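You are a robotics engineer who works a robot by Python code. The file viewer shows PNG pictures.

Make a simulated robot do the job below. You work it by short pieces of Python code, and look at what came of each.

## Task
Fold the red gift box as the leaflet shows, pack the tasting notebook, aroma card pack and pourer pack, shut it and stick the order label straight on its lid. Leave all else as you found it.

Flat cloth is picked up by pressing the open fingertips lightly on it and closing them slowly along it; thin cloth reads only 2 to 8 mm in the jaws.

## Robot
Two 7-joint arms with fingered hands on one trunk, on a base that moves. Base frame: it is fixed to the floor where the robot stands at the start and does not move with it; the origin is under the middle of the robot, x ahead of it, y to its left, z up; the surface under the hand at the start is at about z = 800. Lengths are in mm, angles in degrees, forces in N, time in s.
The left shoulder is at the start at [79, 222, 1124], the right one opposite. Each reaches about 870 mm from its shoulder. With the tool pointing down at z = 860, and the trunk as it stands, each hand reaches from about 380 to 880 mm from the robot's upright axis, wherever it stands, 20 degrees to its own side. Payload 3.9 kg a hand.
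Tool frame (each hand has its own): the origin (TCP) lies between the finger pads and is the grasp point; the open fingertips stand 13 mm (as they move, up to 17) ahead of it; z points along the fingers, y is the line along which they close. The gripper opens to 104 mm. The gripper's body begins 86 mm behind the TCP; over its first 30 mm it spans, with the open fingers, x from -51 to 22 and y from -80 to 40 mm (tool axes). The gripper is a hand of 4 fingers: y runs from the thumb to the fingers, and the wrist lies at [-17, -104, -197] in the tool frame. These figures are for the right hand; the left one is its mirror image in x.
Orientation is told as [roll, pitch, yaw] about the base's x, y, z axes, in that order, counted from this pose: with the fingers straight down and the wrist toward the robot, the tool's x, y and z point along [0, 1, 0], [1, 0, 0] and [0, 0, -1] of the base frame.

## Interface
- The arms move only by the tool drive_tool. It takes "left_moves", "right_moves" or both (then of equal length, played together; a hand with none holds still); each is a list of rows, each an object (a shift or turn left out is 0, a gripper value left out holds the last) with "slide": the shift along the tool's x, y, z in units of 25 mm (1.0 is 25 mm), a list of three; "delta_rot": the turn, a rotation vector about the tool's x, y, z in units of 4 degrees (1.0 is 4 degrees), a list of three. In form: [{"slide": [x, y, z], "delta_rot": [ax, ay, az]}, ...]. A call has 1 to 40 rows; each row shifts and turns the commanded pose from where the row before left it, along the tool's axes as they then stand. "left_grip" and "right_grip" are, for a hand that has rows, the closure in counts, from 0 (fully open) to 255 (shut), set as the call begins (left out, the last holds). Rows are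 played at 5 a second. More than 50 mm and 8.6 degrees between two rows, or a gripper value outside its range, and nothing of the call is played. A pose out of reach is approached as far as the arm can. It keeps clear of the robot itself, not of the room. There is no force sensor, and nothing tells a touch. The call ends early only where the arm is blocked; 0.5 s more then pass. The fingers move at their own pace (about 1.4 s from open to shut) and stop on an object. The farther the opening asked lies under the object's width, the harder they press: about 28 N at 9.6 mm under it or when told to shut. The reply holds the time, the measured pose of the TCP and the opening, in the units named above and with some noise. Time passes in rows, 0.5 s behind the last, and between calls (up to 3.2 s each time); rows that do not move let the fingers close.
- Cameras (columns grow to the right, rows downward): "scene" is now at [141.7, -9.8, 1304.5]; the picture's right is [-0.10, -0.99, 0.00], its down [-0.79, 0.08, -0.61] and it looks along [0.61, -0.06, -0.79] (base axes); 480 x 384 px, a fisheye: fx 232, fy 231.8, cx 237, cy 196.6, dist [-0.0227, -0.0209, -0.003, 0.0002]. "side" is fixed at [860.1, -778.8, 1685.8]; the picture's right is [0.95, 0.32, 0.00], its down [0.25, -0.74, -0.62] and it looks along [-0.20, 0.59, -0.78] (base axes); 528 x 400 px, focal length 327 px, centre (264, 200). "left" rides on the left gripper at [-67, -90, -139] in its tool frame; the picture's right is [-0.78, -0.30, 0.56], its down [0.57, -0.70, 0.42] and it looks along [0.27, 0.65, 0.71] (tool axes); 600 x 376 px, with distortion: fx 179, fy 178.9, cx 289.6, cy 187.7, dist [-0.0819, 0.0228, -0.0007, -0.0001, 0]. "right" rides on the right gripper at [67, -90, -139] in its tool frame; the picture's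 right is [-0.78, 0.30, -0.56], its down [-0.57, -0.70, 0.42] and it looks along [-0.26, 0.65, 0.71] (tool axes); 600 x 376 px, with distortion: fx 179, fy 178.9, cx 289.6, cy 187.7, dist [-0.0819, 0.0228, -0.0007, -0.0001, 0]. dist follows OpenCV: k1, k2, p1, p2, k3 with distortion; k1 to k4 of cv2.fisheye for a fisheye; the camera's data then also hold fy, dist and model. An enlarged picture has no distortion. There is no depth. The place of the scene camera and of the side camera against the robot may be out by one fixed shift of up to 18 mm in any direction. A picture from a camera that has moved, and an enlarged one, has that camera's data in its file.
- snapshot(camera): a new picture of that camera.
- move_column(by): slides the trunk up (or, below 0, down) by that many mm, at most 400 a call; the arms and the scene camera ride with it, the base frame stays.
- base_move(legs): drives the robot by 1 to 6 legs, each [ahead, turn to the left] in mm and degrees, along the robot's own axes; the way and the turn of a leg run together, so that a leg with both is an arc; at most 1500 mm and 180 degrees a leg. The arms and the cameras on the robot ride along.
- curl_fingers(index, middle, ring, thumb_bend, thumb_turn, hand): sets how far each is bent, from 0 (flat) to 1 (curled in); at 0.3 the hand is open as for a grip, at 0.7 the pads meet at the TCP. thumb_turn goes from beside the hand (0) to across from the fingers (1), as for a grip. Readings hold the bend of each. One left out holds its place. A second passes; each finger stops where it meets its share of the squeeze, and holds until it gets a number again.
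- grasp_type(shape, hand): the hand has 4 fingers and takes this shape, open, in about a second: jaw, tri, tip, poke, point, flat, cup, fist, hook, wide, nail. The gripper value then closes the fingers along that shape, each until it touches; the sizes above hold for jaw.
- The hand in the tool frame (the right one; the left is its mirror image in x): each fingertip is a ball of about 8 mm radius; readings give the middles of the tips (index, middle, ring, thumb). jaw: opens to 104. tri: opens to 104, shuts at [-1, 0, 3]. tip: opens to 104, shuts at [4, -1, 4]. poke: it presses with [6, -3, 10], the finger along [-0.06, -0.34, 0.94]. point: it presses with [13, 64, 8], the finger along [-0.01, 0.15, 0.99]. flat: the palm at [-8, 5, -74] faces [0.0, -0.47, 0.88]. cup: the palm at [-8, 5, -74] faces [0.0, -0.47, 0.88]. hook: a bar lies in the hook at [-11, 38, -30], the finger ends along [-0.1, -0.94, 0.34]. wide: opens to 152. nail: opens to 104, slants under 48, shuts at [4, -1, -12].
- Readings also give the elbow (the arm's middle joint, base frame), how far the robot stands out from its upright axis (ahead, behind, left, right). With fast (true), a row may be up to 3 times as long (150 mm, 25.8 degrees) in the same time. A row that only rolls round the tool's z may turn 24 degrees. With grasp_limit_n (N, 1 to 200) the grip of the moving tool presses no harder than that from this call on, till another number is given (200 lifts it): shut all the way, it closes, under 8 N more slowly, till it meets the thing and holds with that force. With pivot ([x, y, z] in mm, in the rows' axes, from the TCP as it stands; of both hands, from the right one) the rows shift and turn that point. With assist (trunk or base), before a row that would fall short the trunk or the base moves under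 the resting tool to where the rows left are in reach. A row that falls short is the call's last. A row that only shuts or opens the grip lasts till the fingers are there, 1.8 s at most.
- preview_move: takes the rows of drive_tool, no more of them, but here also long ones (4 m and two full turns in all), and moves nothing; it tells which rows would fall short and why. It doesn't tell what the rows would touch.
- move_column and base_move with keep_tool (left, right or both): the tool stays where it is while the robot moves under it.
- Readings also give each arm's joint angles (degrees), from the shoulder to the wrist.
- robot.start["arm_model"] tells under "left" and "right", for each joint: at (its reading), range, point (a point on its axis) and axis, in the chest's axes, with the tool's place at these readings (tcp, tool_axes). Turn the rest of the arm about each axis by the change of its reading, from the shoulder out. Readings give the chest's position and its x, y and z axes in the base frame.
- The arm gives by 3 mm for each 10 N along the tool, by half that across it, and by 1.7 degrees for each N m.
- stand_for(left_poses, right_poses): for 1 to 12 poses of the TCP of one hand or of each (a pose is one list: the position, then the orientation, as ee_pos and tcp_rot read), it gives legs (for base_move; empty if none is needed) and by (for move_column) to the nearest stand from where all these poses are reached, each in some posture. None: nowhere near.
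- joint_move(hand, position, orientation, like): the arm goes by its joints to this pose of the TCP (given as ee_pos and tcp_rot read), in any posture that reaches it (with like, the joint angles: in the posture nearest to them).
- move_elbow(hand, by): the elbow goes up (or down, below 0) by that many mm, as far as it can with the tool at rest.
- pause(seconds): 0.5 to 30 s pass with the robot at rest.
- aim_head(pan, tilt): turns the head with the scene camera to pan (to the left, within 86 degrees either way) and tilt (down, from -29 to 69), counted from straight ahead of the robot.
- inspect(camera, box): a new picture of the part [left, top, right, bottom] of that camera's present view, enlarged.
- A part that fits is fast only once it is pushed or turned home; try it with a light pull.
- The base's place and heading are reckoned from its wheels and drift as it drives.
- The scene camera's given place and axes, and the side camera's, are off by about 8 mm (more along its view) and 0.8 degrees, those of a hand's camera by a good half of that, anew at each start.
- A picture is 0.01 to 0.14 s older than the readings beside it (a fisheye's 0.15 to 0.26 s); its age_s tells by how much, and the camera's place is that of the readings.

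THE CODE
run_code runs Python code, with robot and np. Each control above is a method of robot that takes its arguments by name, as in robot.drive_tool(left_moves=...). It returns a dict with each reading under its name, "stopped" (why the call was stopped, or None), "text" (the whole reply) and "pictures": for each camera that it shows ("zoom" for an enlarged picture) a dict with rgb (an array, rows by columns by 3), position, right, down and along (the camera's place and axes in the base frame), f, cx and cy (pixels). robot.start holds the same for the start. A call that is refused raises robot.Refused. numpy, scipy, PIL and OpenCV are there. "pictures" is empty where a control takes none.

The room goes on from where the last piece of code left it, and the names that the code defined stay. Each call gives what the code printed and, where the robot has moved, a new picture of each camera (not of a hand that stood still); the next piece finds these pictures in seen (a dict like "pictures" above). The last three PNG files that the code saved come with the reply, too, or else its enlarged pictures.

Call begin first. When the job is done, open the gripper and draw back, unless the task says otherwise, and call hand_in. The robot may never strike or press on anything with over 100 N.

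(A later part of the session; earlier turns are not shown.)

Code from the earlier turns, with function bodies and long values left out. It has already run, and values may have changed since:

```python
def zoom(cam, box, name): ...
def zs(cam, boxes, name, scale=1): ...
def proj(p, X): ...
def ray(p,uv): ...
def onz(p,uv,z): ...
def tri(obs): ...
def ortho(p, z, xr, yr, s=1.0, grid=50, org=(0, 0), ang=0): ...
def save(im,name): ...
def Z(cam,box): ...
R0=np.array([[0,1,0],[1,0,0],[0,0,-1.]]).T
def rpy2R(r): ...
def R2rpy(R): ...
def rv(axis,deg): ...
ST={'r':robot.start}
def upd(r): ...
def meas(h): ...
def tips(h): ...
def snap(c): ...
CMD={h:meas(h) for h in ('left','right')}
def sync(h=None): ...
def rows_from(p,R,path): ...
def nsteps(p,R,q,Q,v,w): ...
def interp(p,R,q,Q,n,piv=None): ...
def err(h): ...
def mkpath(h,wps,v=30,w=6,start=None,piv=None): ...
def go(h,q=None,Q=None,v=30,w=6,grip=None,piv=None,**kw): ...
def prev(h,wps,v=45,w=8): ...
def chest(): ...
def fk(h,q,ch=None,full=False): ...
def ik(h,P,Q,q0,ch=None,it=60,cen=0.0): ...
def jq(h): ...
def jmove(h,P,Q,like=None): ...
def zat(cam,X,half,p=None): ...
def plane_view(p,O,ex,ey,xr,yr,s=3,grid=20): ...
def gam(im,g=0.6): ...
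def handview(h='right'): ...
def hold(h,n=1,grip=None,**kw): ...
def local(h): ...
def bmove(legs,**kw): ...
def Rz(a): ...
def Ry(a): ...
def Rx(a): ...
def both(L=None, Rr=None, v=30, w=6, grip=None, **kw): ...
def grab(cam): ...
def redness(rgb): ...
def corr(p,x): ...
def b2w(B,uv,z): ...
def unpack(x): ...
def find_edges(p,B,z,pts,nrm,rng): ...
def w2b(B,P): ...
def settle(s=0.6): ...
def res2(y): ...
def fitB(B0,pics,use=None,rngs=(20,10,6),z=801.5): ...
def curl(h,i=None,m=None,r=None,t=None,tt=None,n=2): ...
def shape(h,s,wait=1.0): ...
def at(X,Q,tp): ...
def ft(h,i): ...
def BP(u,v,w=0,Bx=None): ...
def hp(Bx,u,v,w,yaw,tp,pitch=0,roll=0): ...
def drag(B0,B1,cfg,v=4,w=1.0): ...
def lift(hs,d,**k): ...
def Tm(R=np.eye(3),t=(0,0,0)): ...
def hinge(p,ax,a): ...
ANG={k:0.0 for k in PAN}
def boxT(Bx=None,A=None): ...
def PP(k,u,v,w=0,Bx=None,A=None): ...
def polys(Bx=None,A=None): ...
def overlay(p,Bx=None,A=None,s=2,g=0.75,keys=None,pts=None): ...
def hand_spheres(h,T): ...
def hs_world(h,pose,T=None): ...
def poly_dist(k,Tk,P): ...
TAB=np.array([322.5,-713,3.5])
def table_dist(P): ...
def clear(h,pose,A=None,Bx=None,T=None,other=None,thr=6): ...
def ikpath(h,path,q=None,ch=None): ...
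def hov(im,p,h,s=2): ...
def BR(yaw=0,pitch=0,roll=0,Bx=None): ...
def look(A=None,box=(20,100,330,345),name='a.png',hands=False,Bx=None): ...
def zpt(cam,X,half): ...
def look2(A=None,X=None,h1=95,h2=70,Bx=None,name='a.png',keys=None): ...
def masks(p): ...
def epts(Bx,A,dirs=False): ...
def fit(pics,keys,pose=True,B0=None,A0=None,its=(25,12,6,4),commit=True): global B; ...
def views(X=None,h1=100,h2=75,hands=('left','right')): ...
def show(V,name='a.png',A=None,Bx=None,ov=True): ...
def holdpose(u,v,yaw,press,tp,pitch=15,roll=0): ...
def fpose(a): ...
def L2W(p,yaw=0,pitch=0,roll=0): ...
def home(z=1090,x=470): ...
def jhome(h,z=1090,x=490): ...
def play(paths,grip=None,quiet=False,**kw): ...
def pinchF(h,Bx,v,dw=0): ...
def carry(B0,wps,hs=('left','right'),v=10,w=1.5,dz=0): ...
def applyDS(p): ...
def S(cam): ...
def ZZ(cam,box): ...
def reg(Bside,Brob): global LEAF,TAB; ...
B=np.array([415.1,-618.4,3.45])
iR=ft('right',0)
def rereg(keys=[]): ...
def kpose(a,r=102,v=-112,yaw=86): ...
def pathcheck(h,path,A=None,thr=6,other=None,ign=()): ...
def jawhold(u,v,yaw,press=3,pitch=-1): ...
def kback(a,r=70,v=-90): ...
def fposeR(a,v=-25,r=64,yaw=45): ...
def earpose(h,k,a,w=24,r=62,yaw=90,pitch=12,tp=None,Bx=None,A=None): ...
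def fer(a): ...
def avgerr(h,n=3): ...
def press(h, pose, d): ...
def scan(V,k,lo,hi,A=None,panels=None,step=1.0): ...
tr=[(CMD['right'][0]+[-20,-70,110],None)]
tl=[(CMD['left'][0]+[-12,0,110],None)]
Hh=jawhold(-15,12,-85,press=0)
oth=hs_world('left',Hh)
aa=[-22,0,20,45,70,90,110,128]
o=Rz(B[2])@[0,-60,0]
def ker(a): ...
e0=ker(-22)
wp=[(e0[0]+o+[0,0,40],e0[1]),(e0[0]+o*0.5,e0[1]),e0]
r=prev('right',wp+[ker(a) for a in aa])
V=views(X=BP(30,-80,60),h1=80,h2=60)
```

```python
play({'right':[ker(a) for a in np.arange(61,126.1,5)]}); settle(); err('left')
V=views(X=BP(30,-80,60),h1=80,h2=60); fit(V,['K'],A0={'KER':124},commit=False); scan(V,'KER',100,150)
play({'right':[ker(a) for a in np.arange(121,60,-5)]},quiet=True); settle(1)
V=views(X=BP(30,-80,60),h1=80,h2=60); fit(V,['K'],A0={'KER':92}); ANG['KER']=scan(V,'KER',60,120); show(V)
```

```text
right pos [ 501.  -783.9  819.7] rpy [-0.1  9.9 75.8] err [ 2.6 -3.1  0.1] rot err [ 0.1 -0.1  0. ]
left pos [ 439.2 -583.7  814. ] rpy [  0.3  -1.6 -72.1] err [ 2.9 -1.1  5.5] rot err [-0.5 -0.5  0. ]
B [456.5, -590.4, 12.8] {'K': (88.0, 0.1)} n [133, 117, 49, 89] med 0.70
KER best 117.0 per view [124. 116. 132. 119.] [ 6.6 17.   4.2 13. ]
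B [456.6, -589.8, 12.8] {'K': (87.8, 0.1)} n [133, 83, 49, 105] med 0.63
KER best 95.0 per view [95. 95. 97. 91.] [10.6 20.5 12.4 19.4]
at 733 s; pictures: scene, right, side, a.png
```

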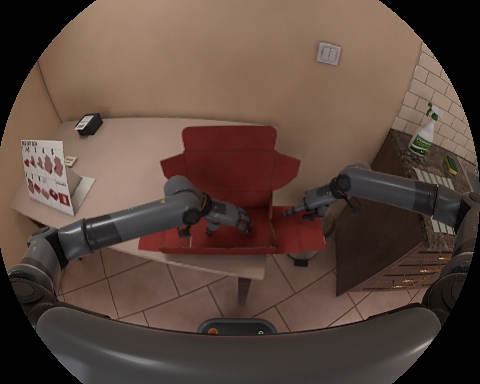

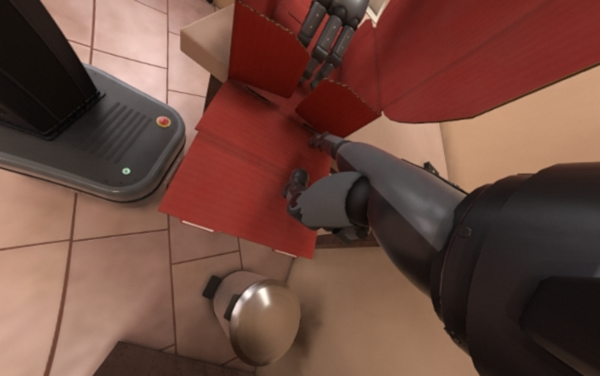

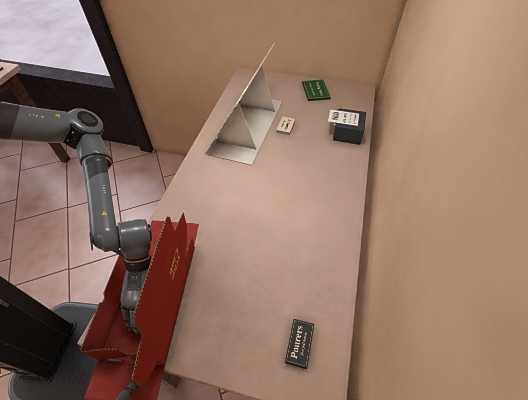

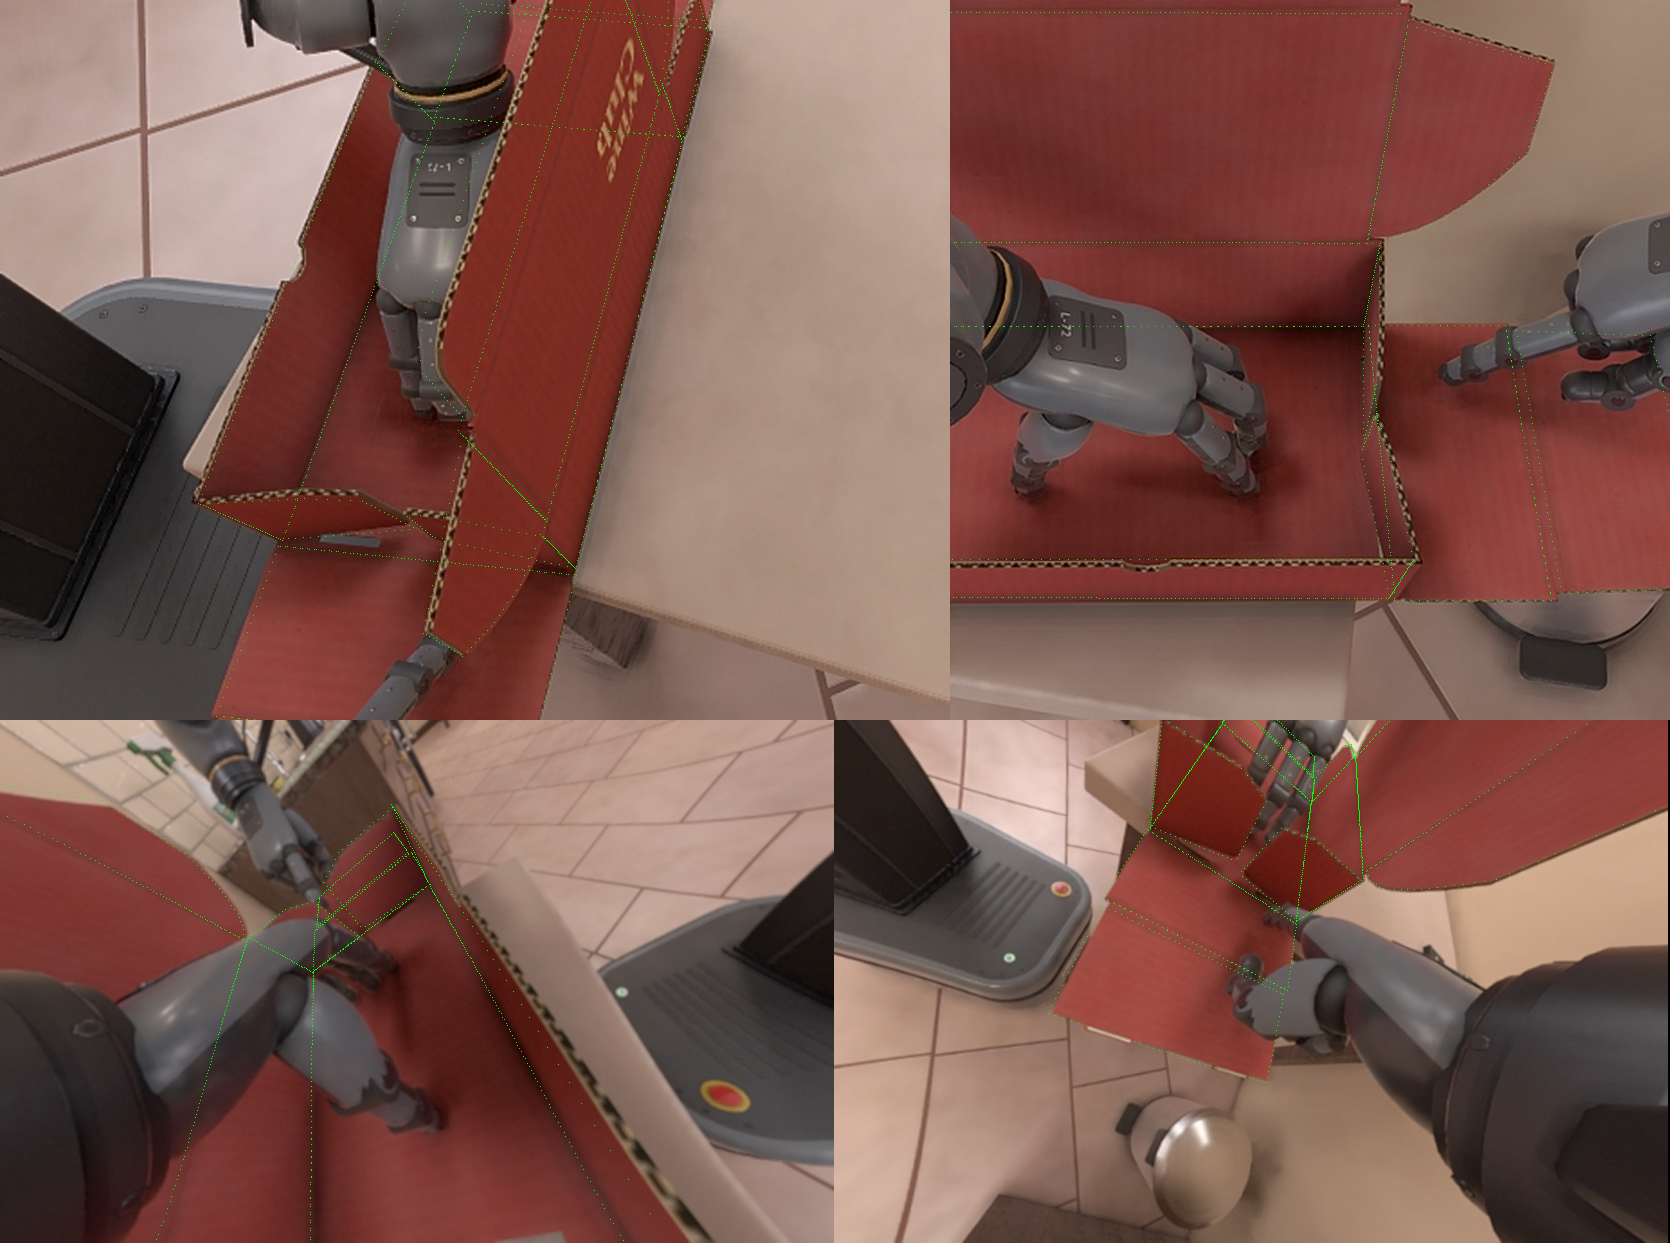

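```python
lift(['left'],15,v=3)
tr=[(CMD['right'][0]+[-25,-60,110],None)]; tl=[(CMD['left'][0]+[-12,0,115],None),(BP(-50,300,150),BR(-80,8))]
pathcheck('right',mkpath('right',tr),thr=15); pathcheck('left',mkpath('left',tl),thr=15); prev('left',tl)
play({'right':mkpath('right',tr,v=20),'left':mkpath('left',tl,v=20)})
shape('right','jaw'); 
def mkpoint(h):
    shape(h,'point'); curl(h,i=0.0,m=0.9,n=2); curl(h,m=1,n=1); return ft(h,0)
iL=mkpoint('left')
Hh=jawhold(-15,-10,85,press=0); oth=hs_world('right',Hh); print(clear('right',Hh,{'FEL':130,'KEL':130},thr=15))
def fel(a): return earpose('left','FEL',a,yaw=np.interp(a,[20,120],[75,95]),tp=iL,A={'F':86})
def kel(a): return earpose('left','KEL',a,yaw=np.interp(a,[20,130],[87,62]),pitch=10,tp=iL,A={'K':90})
aa=[-25,0,20,45,70,90,110,128]
pathcheck('left',[fel(a) for a in aa],A=[{'FEL':max(a,0),'F':86} for a in aa],thr=10,other=oth)
pathcheck('left',[kel(a) for a in aa],A=[{'KEL':max(a,0),'K':90,'FEL':95} for a in aa],thr=10,other=oth)
wr=[(Hh[0]+[0,0,130],Hh[1]),(Hh[0]+[0,0,20],Hh[1])]; pathcheck('right',mkpath('right',wr),thr=12); prev('right',wr)
prev('left',[fel(a) for a in aa]); prev('left',[kel(a) for a in aa])
```

```text
right n 5 {}
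left n 14 {}
every row is in reach
left fingertips at the last pose, as now bent (base frame): [[354.0, -366.0, 939.0], [376.0, -358.0, 938.0], [398.0, -349.0, 942.0], [319.0, -253.0, 958.0]]
right pos [ 521.9 -902.4  931. ] rpy [-0.   9.8 90.7] err [0.9 0.8 1.5] rot err [0.2 0.  0.2]
left pos [ 343.  -308.5  951.5] rpy [  0.2   7.8 -67.1] err [ 1.6 -0.2  0. ] rot err [-0.1 -0.3  0.1]
right jaw [0.3, 0.3, 0.3, 0.29, 0.98] [[12.2, 59.7, 2.2], [-10.9, 59.6, 3.9], [-34.6, 60.2, 0.7], [-0.3, -60.0, 1.0]]
left point [0.3, 1.0, 1.0, 1.0, 0.87] [[-13.6, 62.9, 0.6], [11.0, -6.8, -55.7], [30.2, -8.5, -61.5], [-18.9, 29.6, -26.5]]
left [0.0, 0.9, 1.0, 1.0, 0.87] [[-17.1, 95.3, -24.9], [11.0, -13.0, -37.9], [30.2, -8.5, -61.5], [-18.9, 29.6, -26.5]]
left [0.0, 0.99, 1.0, 1.0, 0.87] [[-16.6, 95.5, -24.4], [11.2, -7.7, -55.6], [30.2, -8.5, -61.5], [-18.9, 29.6, -26.5]]
['base:middle3 2', 'table:middle3 3']
left n 8 {'FEL:index1': (-2.0, 1), 'FEL:index3': (1.0, 2)}
left n 8 {'KEL:index3': (1.0, 1)}
right n 15 {}
every row is in reach
right fingertips at the last pose, as now bent (base frame): [[425.0, -547.0, 832.0], [448.0, -542.0, 831.0], [472.0, -539.0, 835.0], [453.0, -664.0, 832.0]]
every row is in reach
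left fingertips at the last pose, as now bent (base frame): [[407.0, -501.0, 828.0], [422.0, -404.0, 880.0], [441.0, -401.0, 886.0], [396.0, -439.0, 844.0]]
every row is in reach
left fingertips at the last pose, as now bent (base frame): [[463.0, -488.0, 824.0], [422.0, -397.0, 873.0], [436.0, -385.0, 879.0], [420.0, -441.0, 838.0]]
at 749 s; pictures: scene, right, left, side
```

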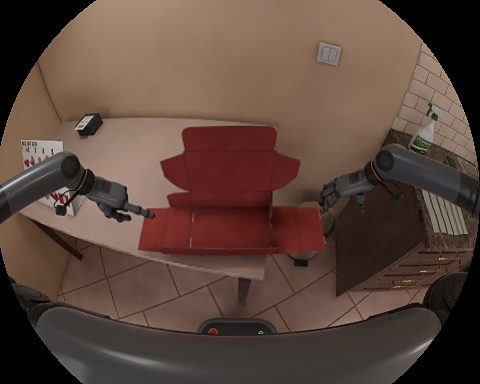

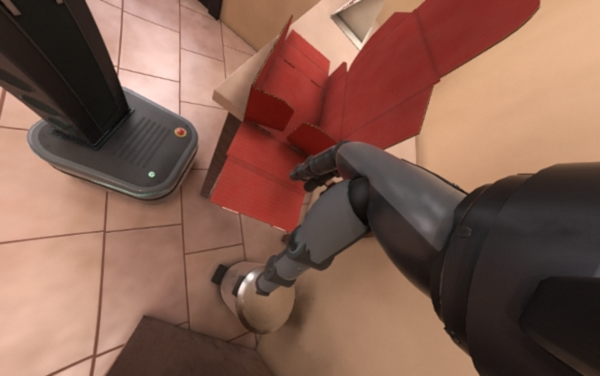

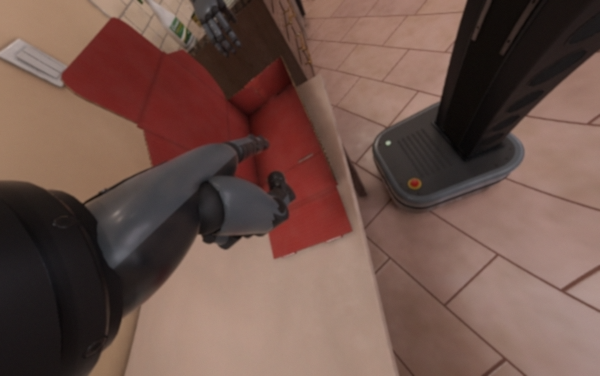

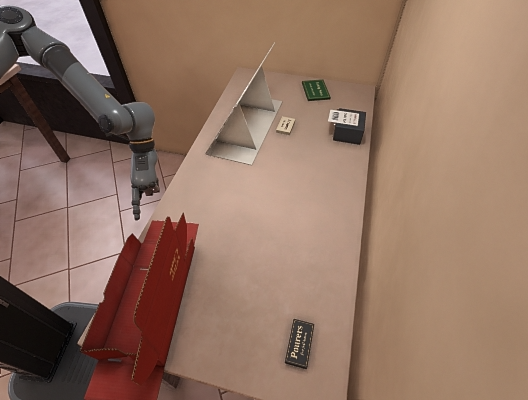

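```python
V=views(); fit(V,['K','F'])
Hh=jawhold(-15,-10,85,press=0)
wr=[(Hh[0]+[0,0,130],Hh[1]),(Hh[0]+[0,0,20],Hh[1])]; play({'right':mkpath('right',wr,v=18)},quiet=True); press('right',Hh,7.5)
e0=kel(-22); o=Rz(B[2])@[0,60,0]
wp=[(e0[0]+o+[0,0,50],e0[1]),(e0[0]+o*0.5+[0,0,5],e0[1]),e0]
pathcheck('left',mkpath('left',wp),thr=15)
play({'left':mkpath('left',wp,v=18)})
play({'left':[kel(a) for a in np.arange(-18,58,5)]}); settle(); err('right')
V=views(X=BP(30,80,60),h1=80,h2=60); fit(V,['K'],A0={'KEL':55},commit=False); show(V,A={'KEL':55,'K':90})
```

```text
B [456.2, -591.0, 12.9] {'K': (86.9, 0.0), 'F': (82.3, 0.1)} n [205, 148, 208, 198] med 0.78
press right air [0.7 0.4 1.9] give [1.4 0.6 5.7] tips z [812.8 810.9 814.7 809.8]
left n 11 {}
left pos [ 519.2 -289.6  818.9] rpy [ -0.1  10.  -73.9] err [1.3 0.4 0.8] rot err [-0.   0.1  0.2]
left pos [ 428.8 -319.   816.6] rpy [  0.    9.9 -65.7] err [ 0.1  2.1 -1.5] rot err [-0.1 -0.  -0. ]
right pos [ 445.  -601.8  812.7] rpy [-0.3 -1.4 97.7] err [1.9 2.7 7.6] rot err [ 0.4 -0.2 -0.2]
B [456.6, -589.5, 13.1] {'K': (92.8, 0.1)} n [130, 56, 89, 103] med 0.84
at 775 s; pictures: scene, right, left, side, a.png
```

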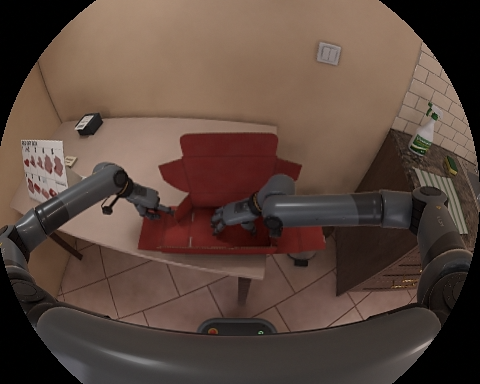

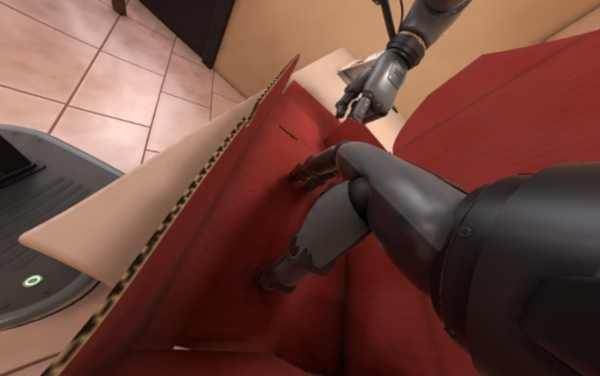

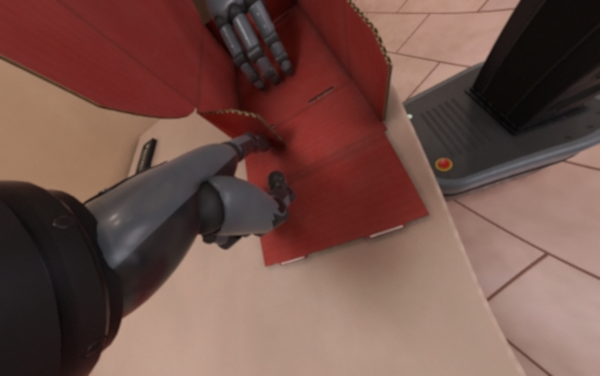

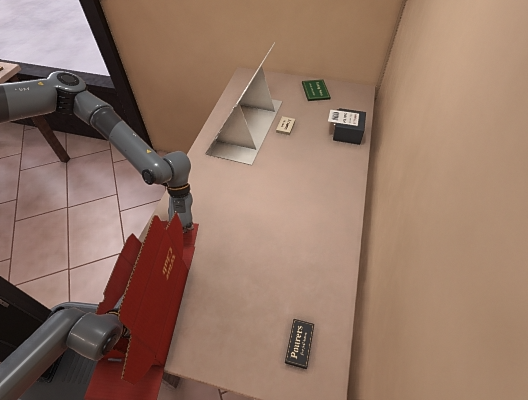

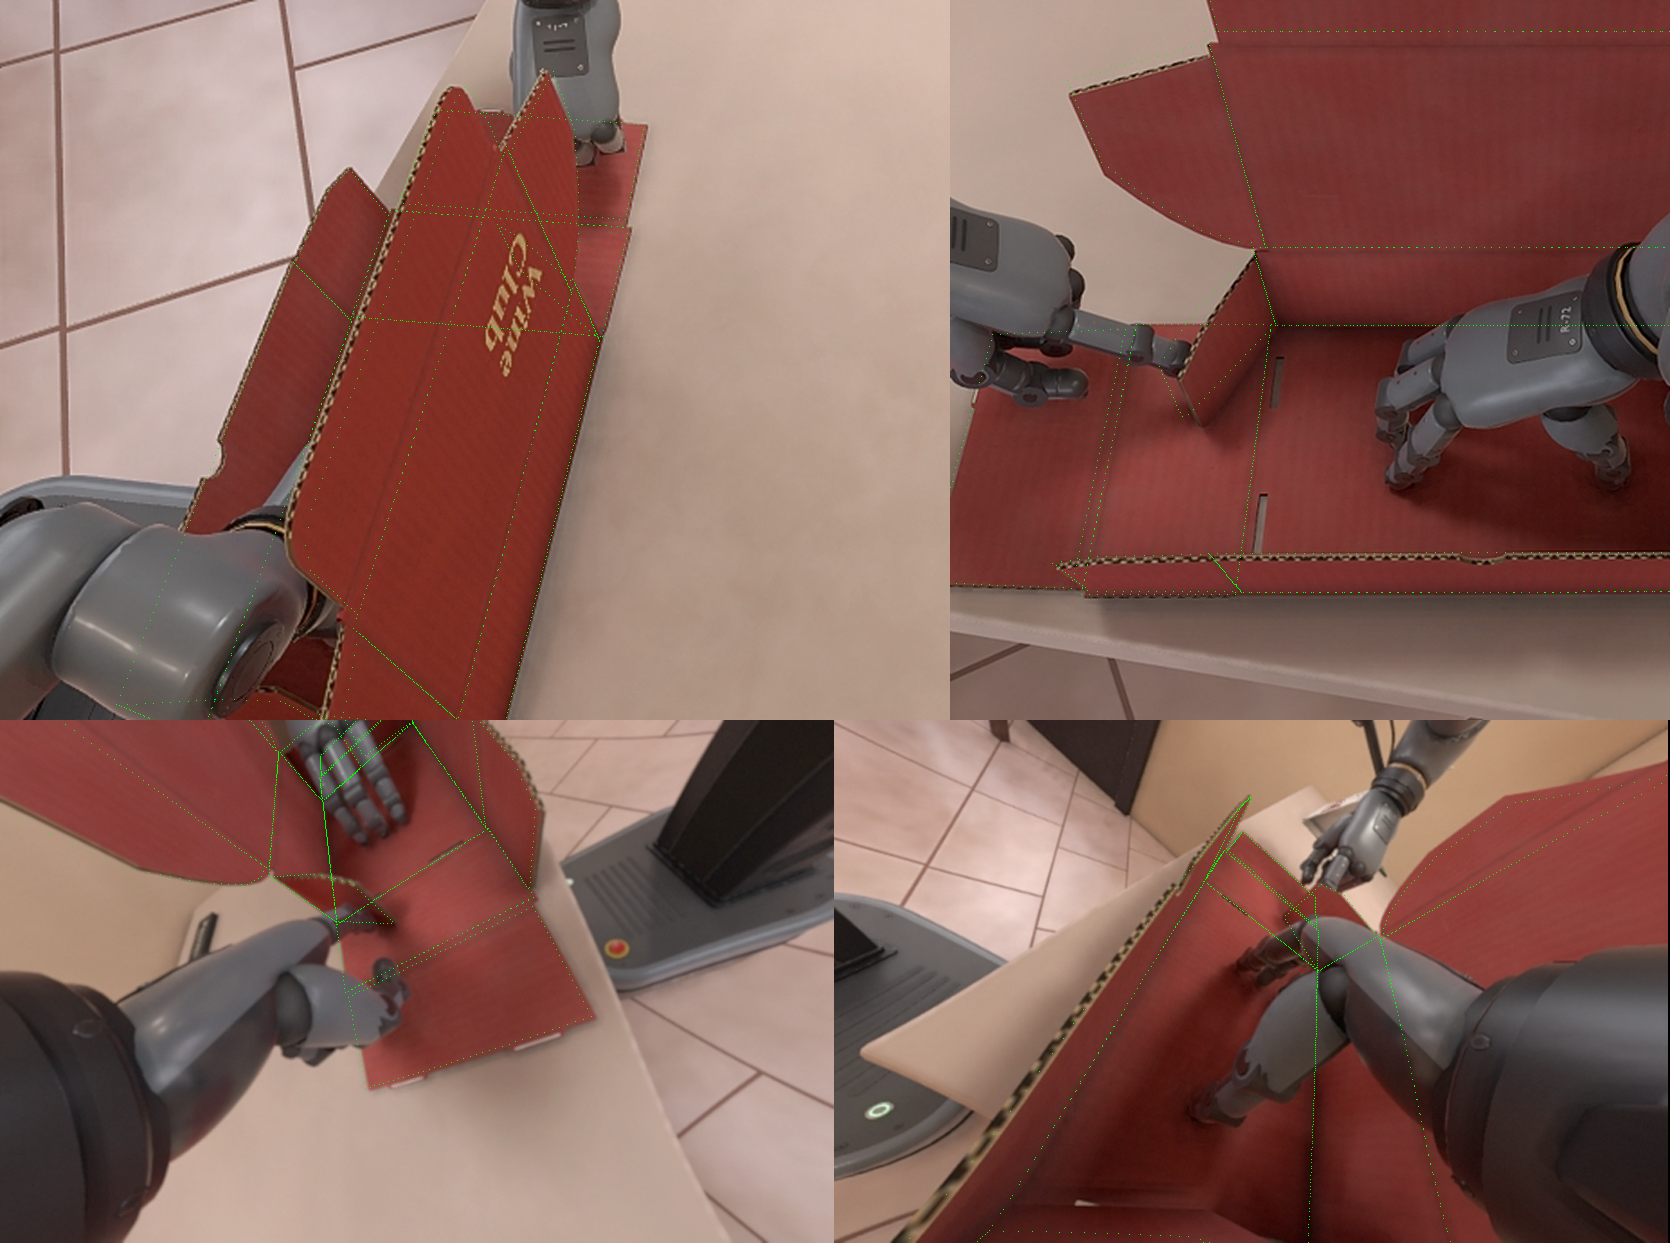

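```python
play({'left':[kel(a) for a in np.arange(61,122.1,5)]}); settle()
play({'left':[kel(a) for a in np.arange(116,60,-5)]},quiet=True); settle(1)
V=views(X=BP(30,80,60),h1=80,h2=60); fit(V,['K','F'],A0={'KEL':92}); ANG['KEL']=scan(V,'KEL',60,120); show(V,'b.png')
e0=fel(-25); o=Rz(B[2])@[0,50,0]
wp=[(CMD['left'][0]+o+[0,0,70],None),(e0[0]+o+[0,0,80],e0[1]),(e0[0]+o*0.4+[0,0,5],e0[1]),e0]
rr=pathcheck('left',mkpath('left',wp),thr=12); r=prev('left',wp+[fel(a) for a in aa])
```

```text
left pos [ 408.9 -396.7  816. ] rpy [  0.1   9.8 -51. ] err [ 0.9  0.4 -2.1] rot err [-0.1 -0.2  0.1]
B [456.3, -589.1, 13.0] {'K': (87.8, 0.1), 'F': (82.6, 0.1)} n [146, 60, 87, 108] med 0.68
KEL best 91.0 per view [66. 93. 88. 90.] [ 3.4 15.2 12.4  8.3]
left n 13 {}
every row is in reach
left fingertips at the last pose, as now bent (base frame): [[406.0, -500.0, 828.0], [421.0, -404.0, 880.0], [440.0, -400.0, 886.0], [395.0, -438.0, 843.0]]
at 791 s; pictures: scene, left, side, b.png
```

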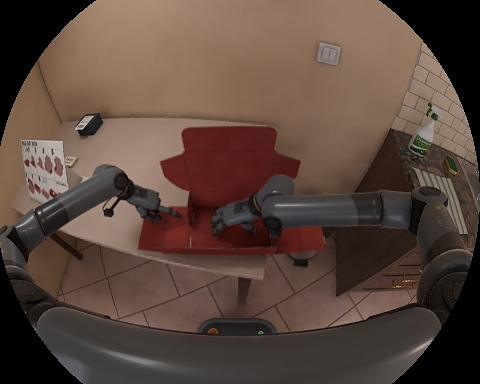

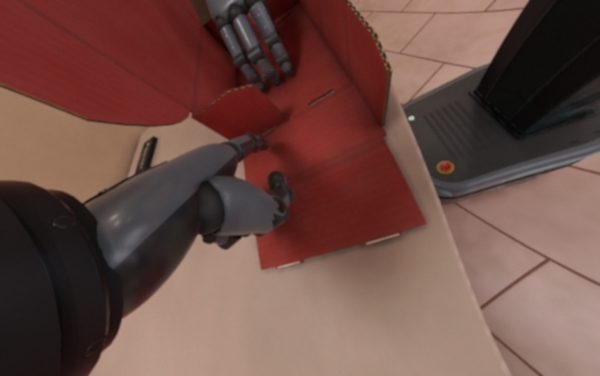

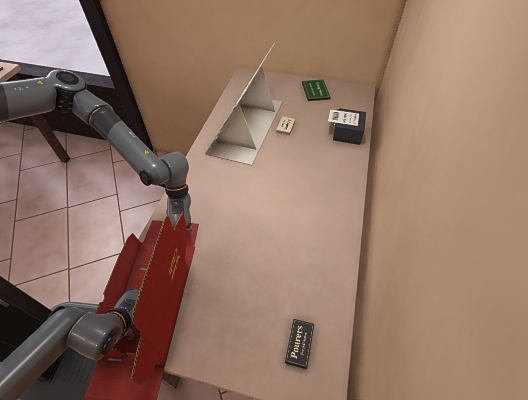

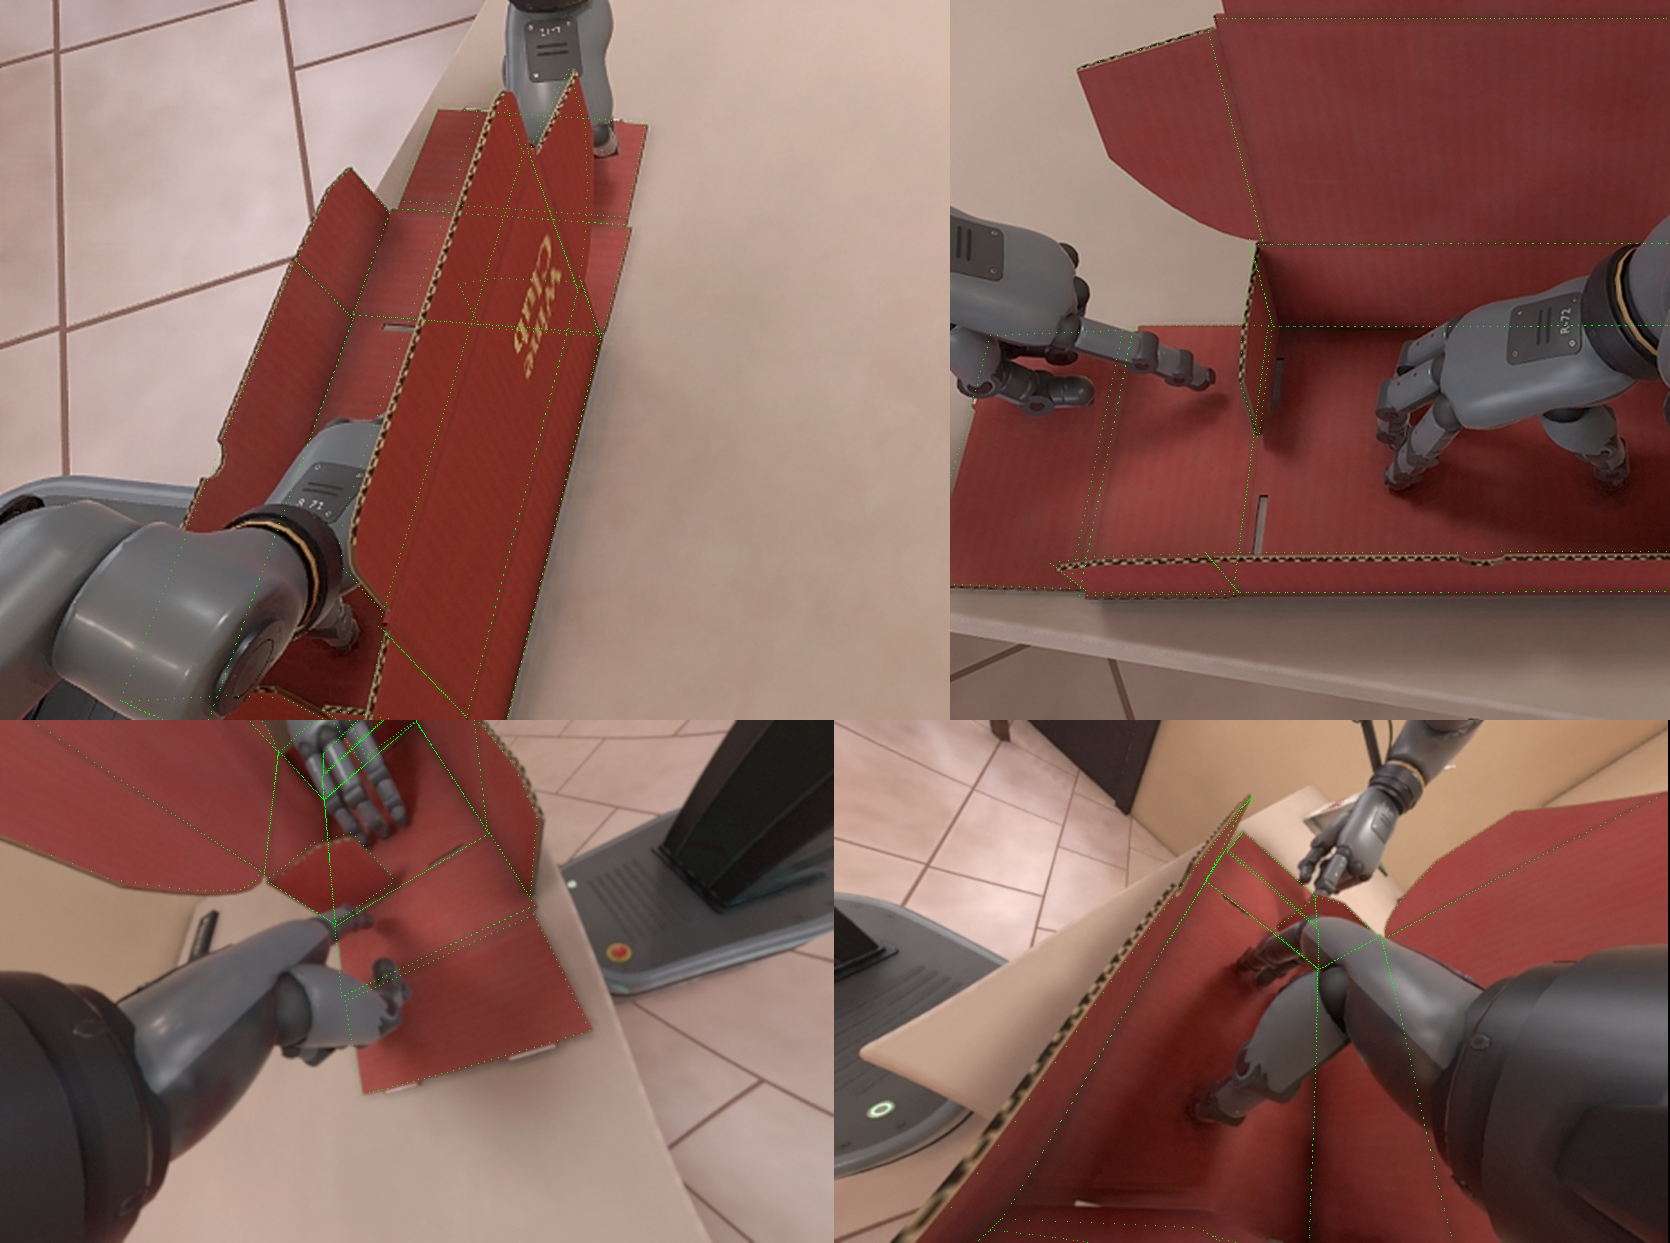

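```python
play({'left':mkpath('left',wp,v=18)})
play({'left':[fel(a) for a in np.arange(-20,125.1,5)]}); settle(); err('right')
play({'left':[fel(a) for a in np.arange(120,54,-5)]},quiet=True); settle(1)
V=views(X=BP(0,60,60),h1=80,h2=60); fit(V,['K','F'],A0={'FEL':92}); ANG['FEL']=scan(V,'FEL',60,120); show(V)
```

```text
left pos [ 268.4 -346.3  819.3] rpy [ -0.   12.1 -61.9] err [1.1 0.9 0.4] rot err [0.1 0.  0.1]
left pos [ 411.  -398.3  823.7] rpy [  0.1  12.  -82. ] err [ 1.7 -0.2 -1.7] rot err [ 0.  -0.1 -0. ]
right pos [ 444.3 -602.5  813.2] rpy [-0.4 -1.5 97.8] err [1.2 2.  8.1] rot err [ 0.5 -0.3 -0.1]
B [455.4, -589.0, 13.0] {'K': (87.4, 0.1), 'F': (84.3, 0.1)} n [147, 59, 121, 92] med 0.96
FEL best 92.0 per view [91. 96. 83. 85.] [10.  15.1  9.2 17.5]
at 814 s; pictures: scene, left, side, a.png
```

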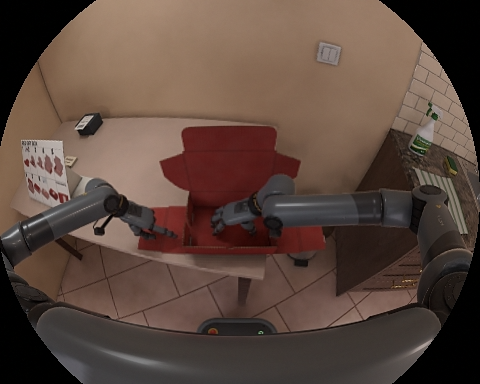

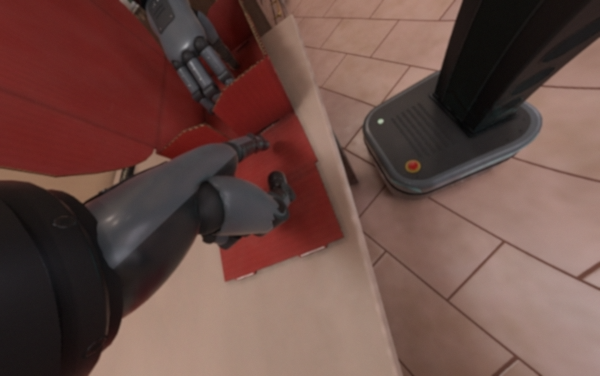

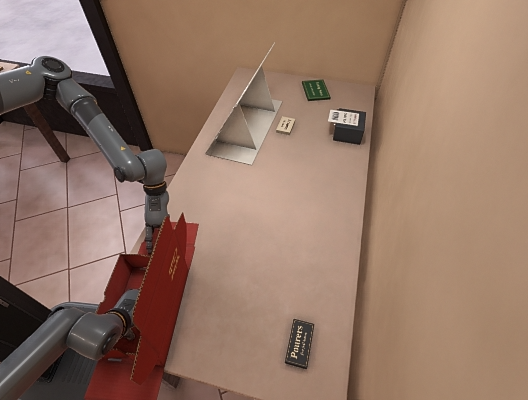

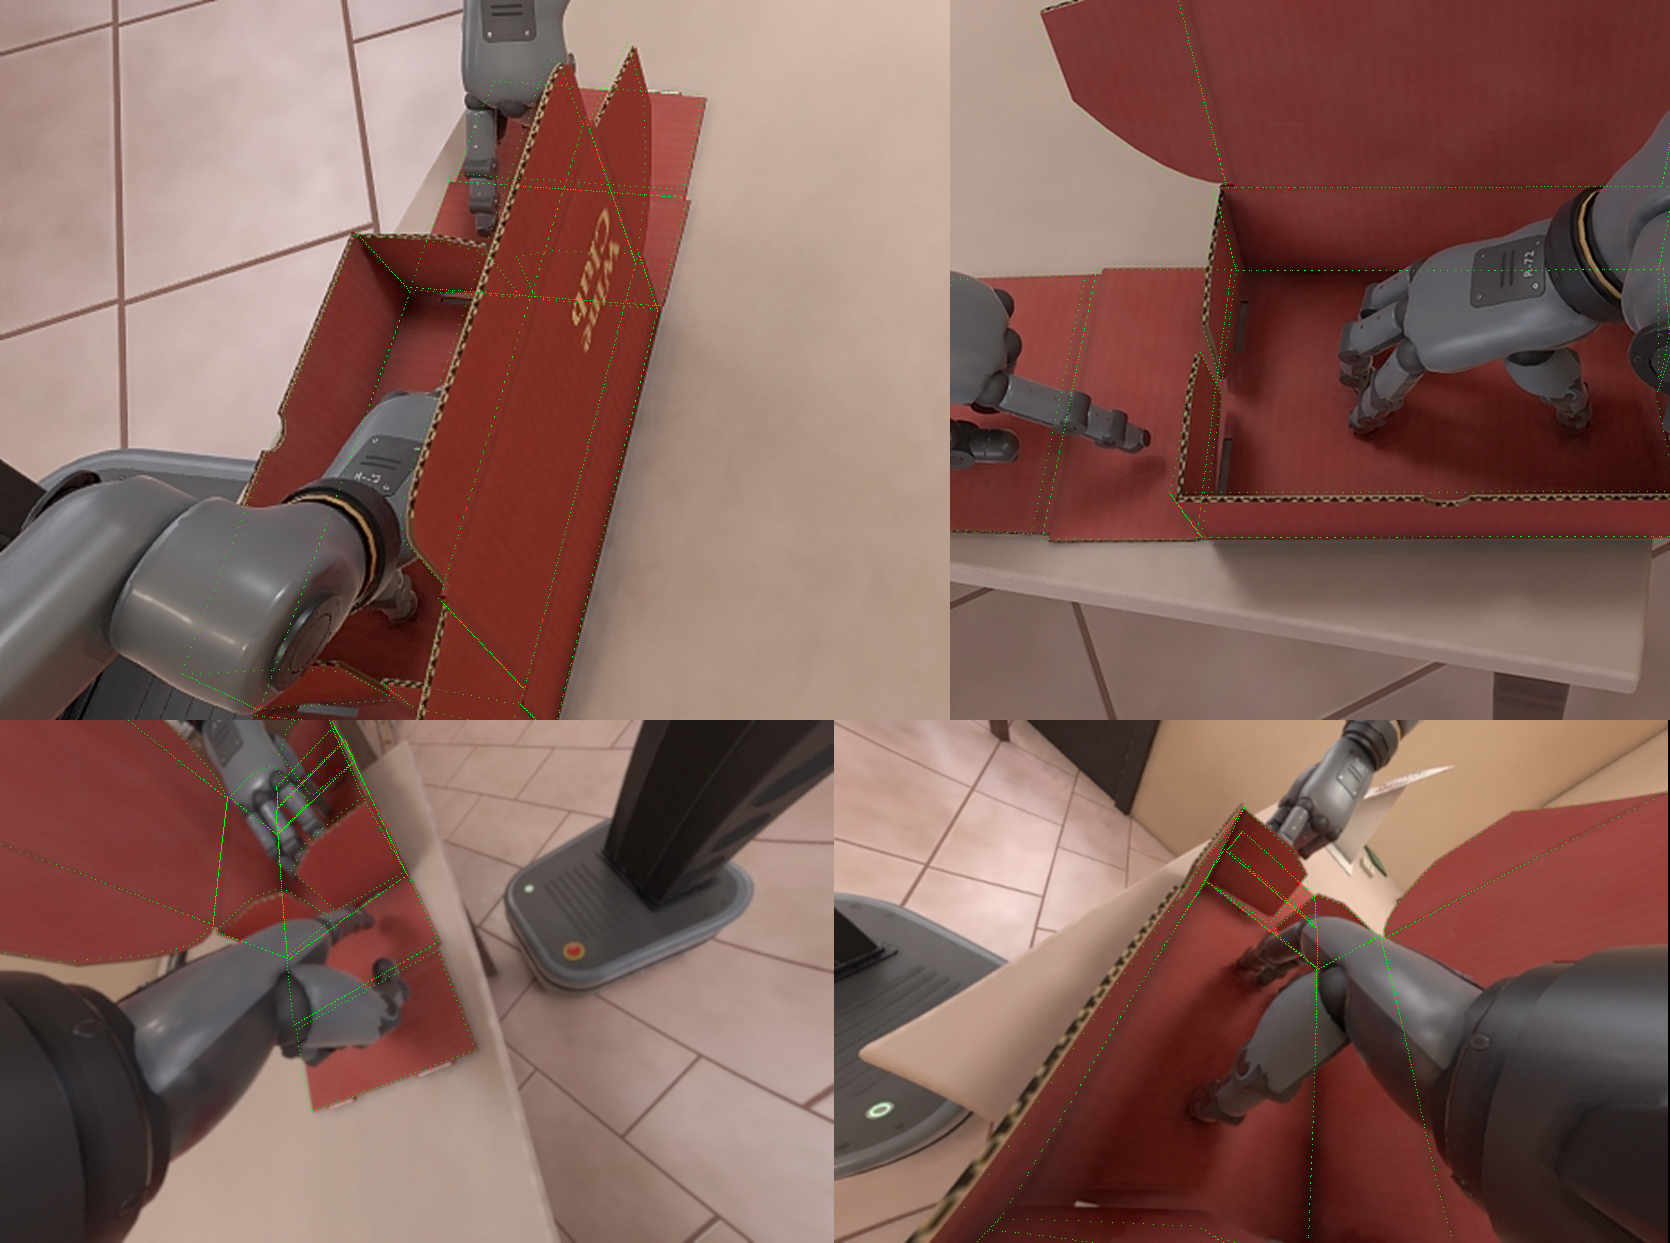

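```python
tl=[(CMD['left'][0]+Rz(B[2])@[-30,70,110],None)]; pathcheck('left',mkpath('left',tl),thr=10); play({'left':mkpath('left',tl,v=20)},quiet=True)
lift(['right'],16,v=3)
Qd=Rz(B[2])@Ry(14)@Rz(95)@R0
T=np.array(ST['r']['right_fingertips']); lead=(T@Qd.T@Rz(B[2]))
print(lead)
u0=-83+9-lead[:,0].min(); w0=8.5+6-lead[:,2].min()
P0=BP(u0,-5,w0); print(clear('right',(P0,Qd),thr=12))
wr=[(BP(-30,-5,w0+4),Qd),(P0,Qd)]; pathcheck('right',mkpath('right',wr),thr=8)
```

```text
left n 5 {}
[[-17.4  58.4   2.1]
 [  4.9  61.   -5.3]
 [ 28.2  63.   -7.7]
 [  4.8 -59.9  -1.6]]
['base:ring3 6', 'F:index3 3', 'table:ring3 8']
right n 4 {'lid:wrist': (2.0, 2), 'WR:wrist': (3.0, 2), 'base:ring3': (6.0, 3), 'F:index3': (3.0, 3), 'table:ring3': (8.0, 3)}
at 821 s; pictures: scene, right, left, side
```

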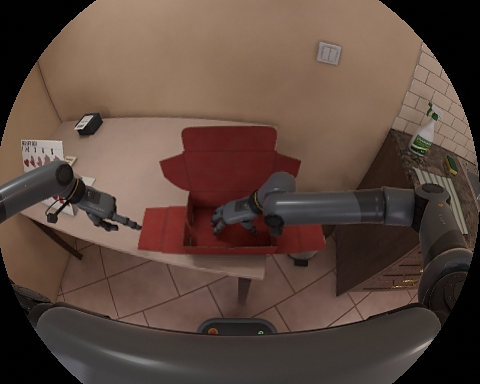

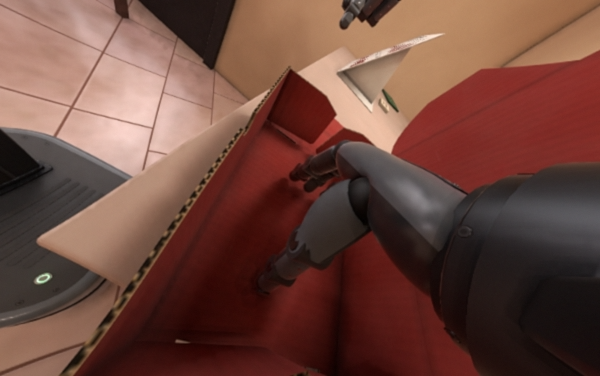

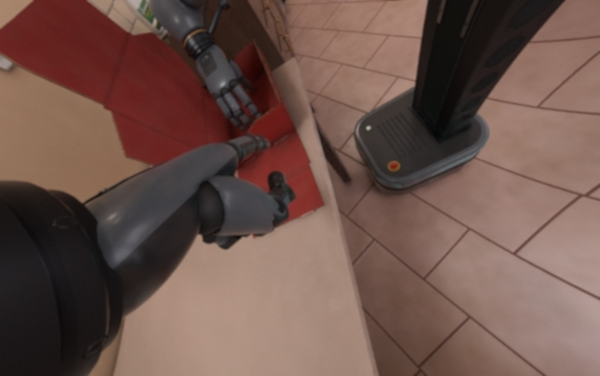

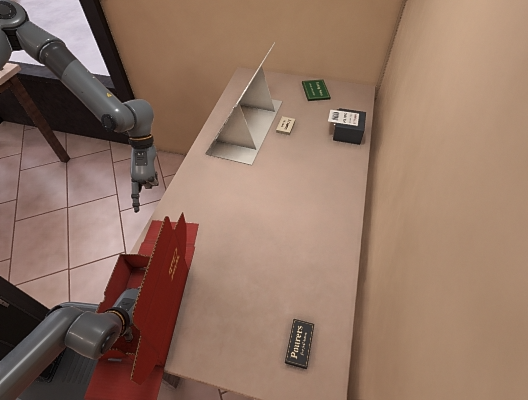

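```python
Qd=Rz(B[2])@Ry(11)@Rz(84)@R0
lead=(T@Qd.T@Rz(B[2])); print(lead)
u0=-83+12-lead[:,0].min(); w0=8.5+7-lead[:,2].min()
P0=BP(u0,-5,w0); wr=[(BP(-40,-5,w0+3),Qd),(P0,Qd)]; pathcheck('right',mkpath('right',wr),thr=10)
P1=BP(u0-56,-5,w0); prev('right',wr+[(P1,Qd)])
play({'right':mkpath('right',wr,v=8,w=3)}); go('right',P1,v=4); settle()
go('right',BP(u0-30,-5,w0+5),v=6); settle()
V=views(); fit(V,['K','F'],B0=np.r_[BP(-52,0)[:2],B[2]]); show(V)
def tabedge(): 
    return np.round(w2b(TAB,np.array([BP(*a) for a in ((-77,295),(-84,211),(-83,130),(-83,-130),(83,-130),(0,0))])),0).tolist()
print(tabedge())
```

```text
[[ -6.2  60.6  -1. ]
 [ 16.4  58.7  -7.3]
 [ 39.8  56.3  -8.5]
 [ -6.4 -59.7   0.8]]
right n 3 {'base:middle3': (10.0, 0), 'base:ring3': (7.0, 2), 'F:thumb2': (5.0, 2), 'table:ring3': (9.0, 2)}
every row is in reach
right fingertips at the last pose, as now bent (base frame): [[321.0, -565.0, 824.0], [343.0, -562.0, 818.0], [367.0, -559.0, 818.0], [348.0, -682.0, 826.0]]
right pos [ 395.7 -608.6  826. ] rpy [10.7  1.  96.9] err [ 2.  -0.1  0.5] rot err [ 0.2 -0.2 -0.2]
right pos [ 339.8 -622.7  824.5] rpy [10.8  0.9 97. ] err [ 0.7 -1.6 -1. ] rot err [ 0.3 -0.1 -0.1]
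right pos [ 365.9 -614.8  828.9] rpy [10.8  0.9 96.9] err [ 1.5  0.4 -1.6] rot err [ 0.3 -0.1 -0.2]
B [409.1, -603.1, 12.3] {'K': (89.0, 0.0), 'F': (83.0, 0.1)} n [144, 182, 103, 82] med 0.78
[[-32.0, 387.0], [-26.0, 303.0], [-12.0, 223.0], [29.0, -34.0], [193.0, -8.0], [90.0, 108.0]]
at 828 s; pictures: scene, right, side, a.png
```

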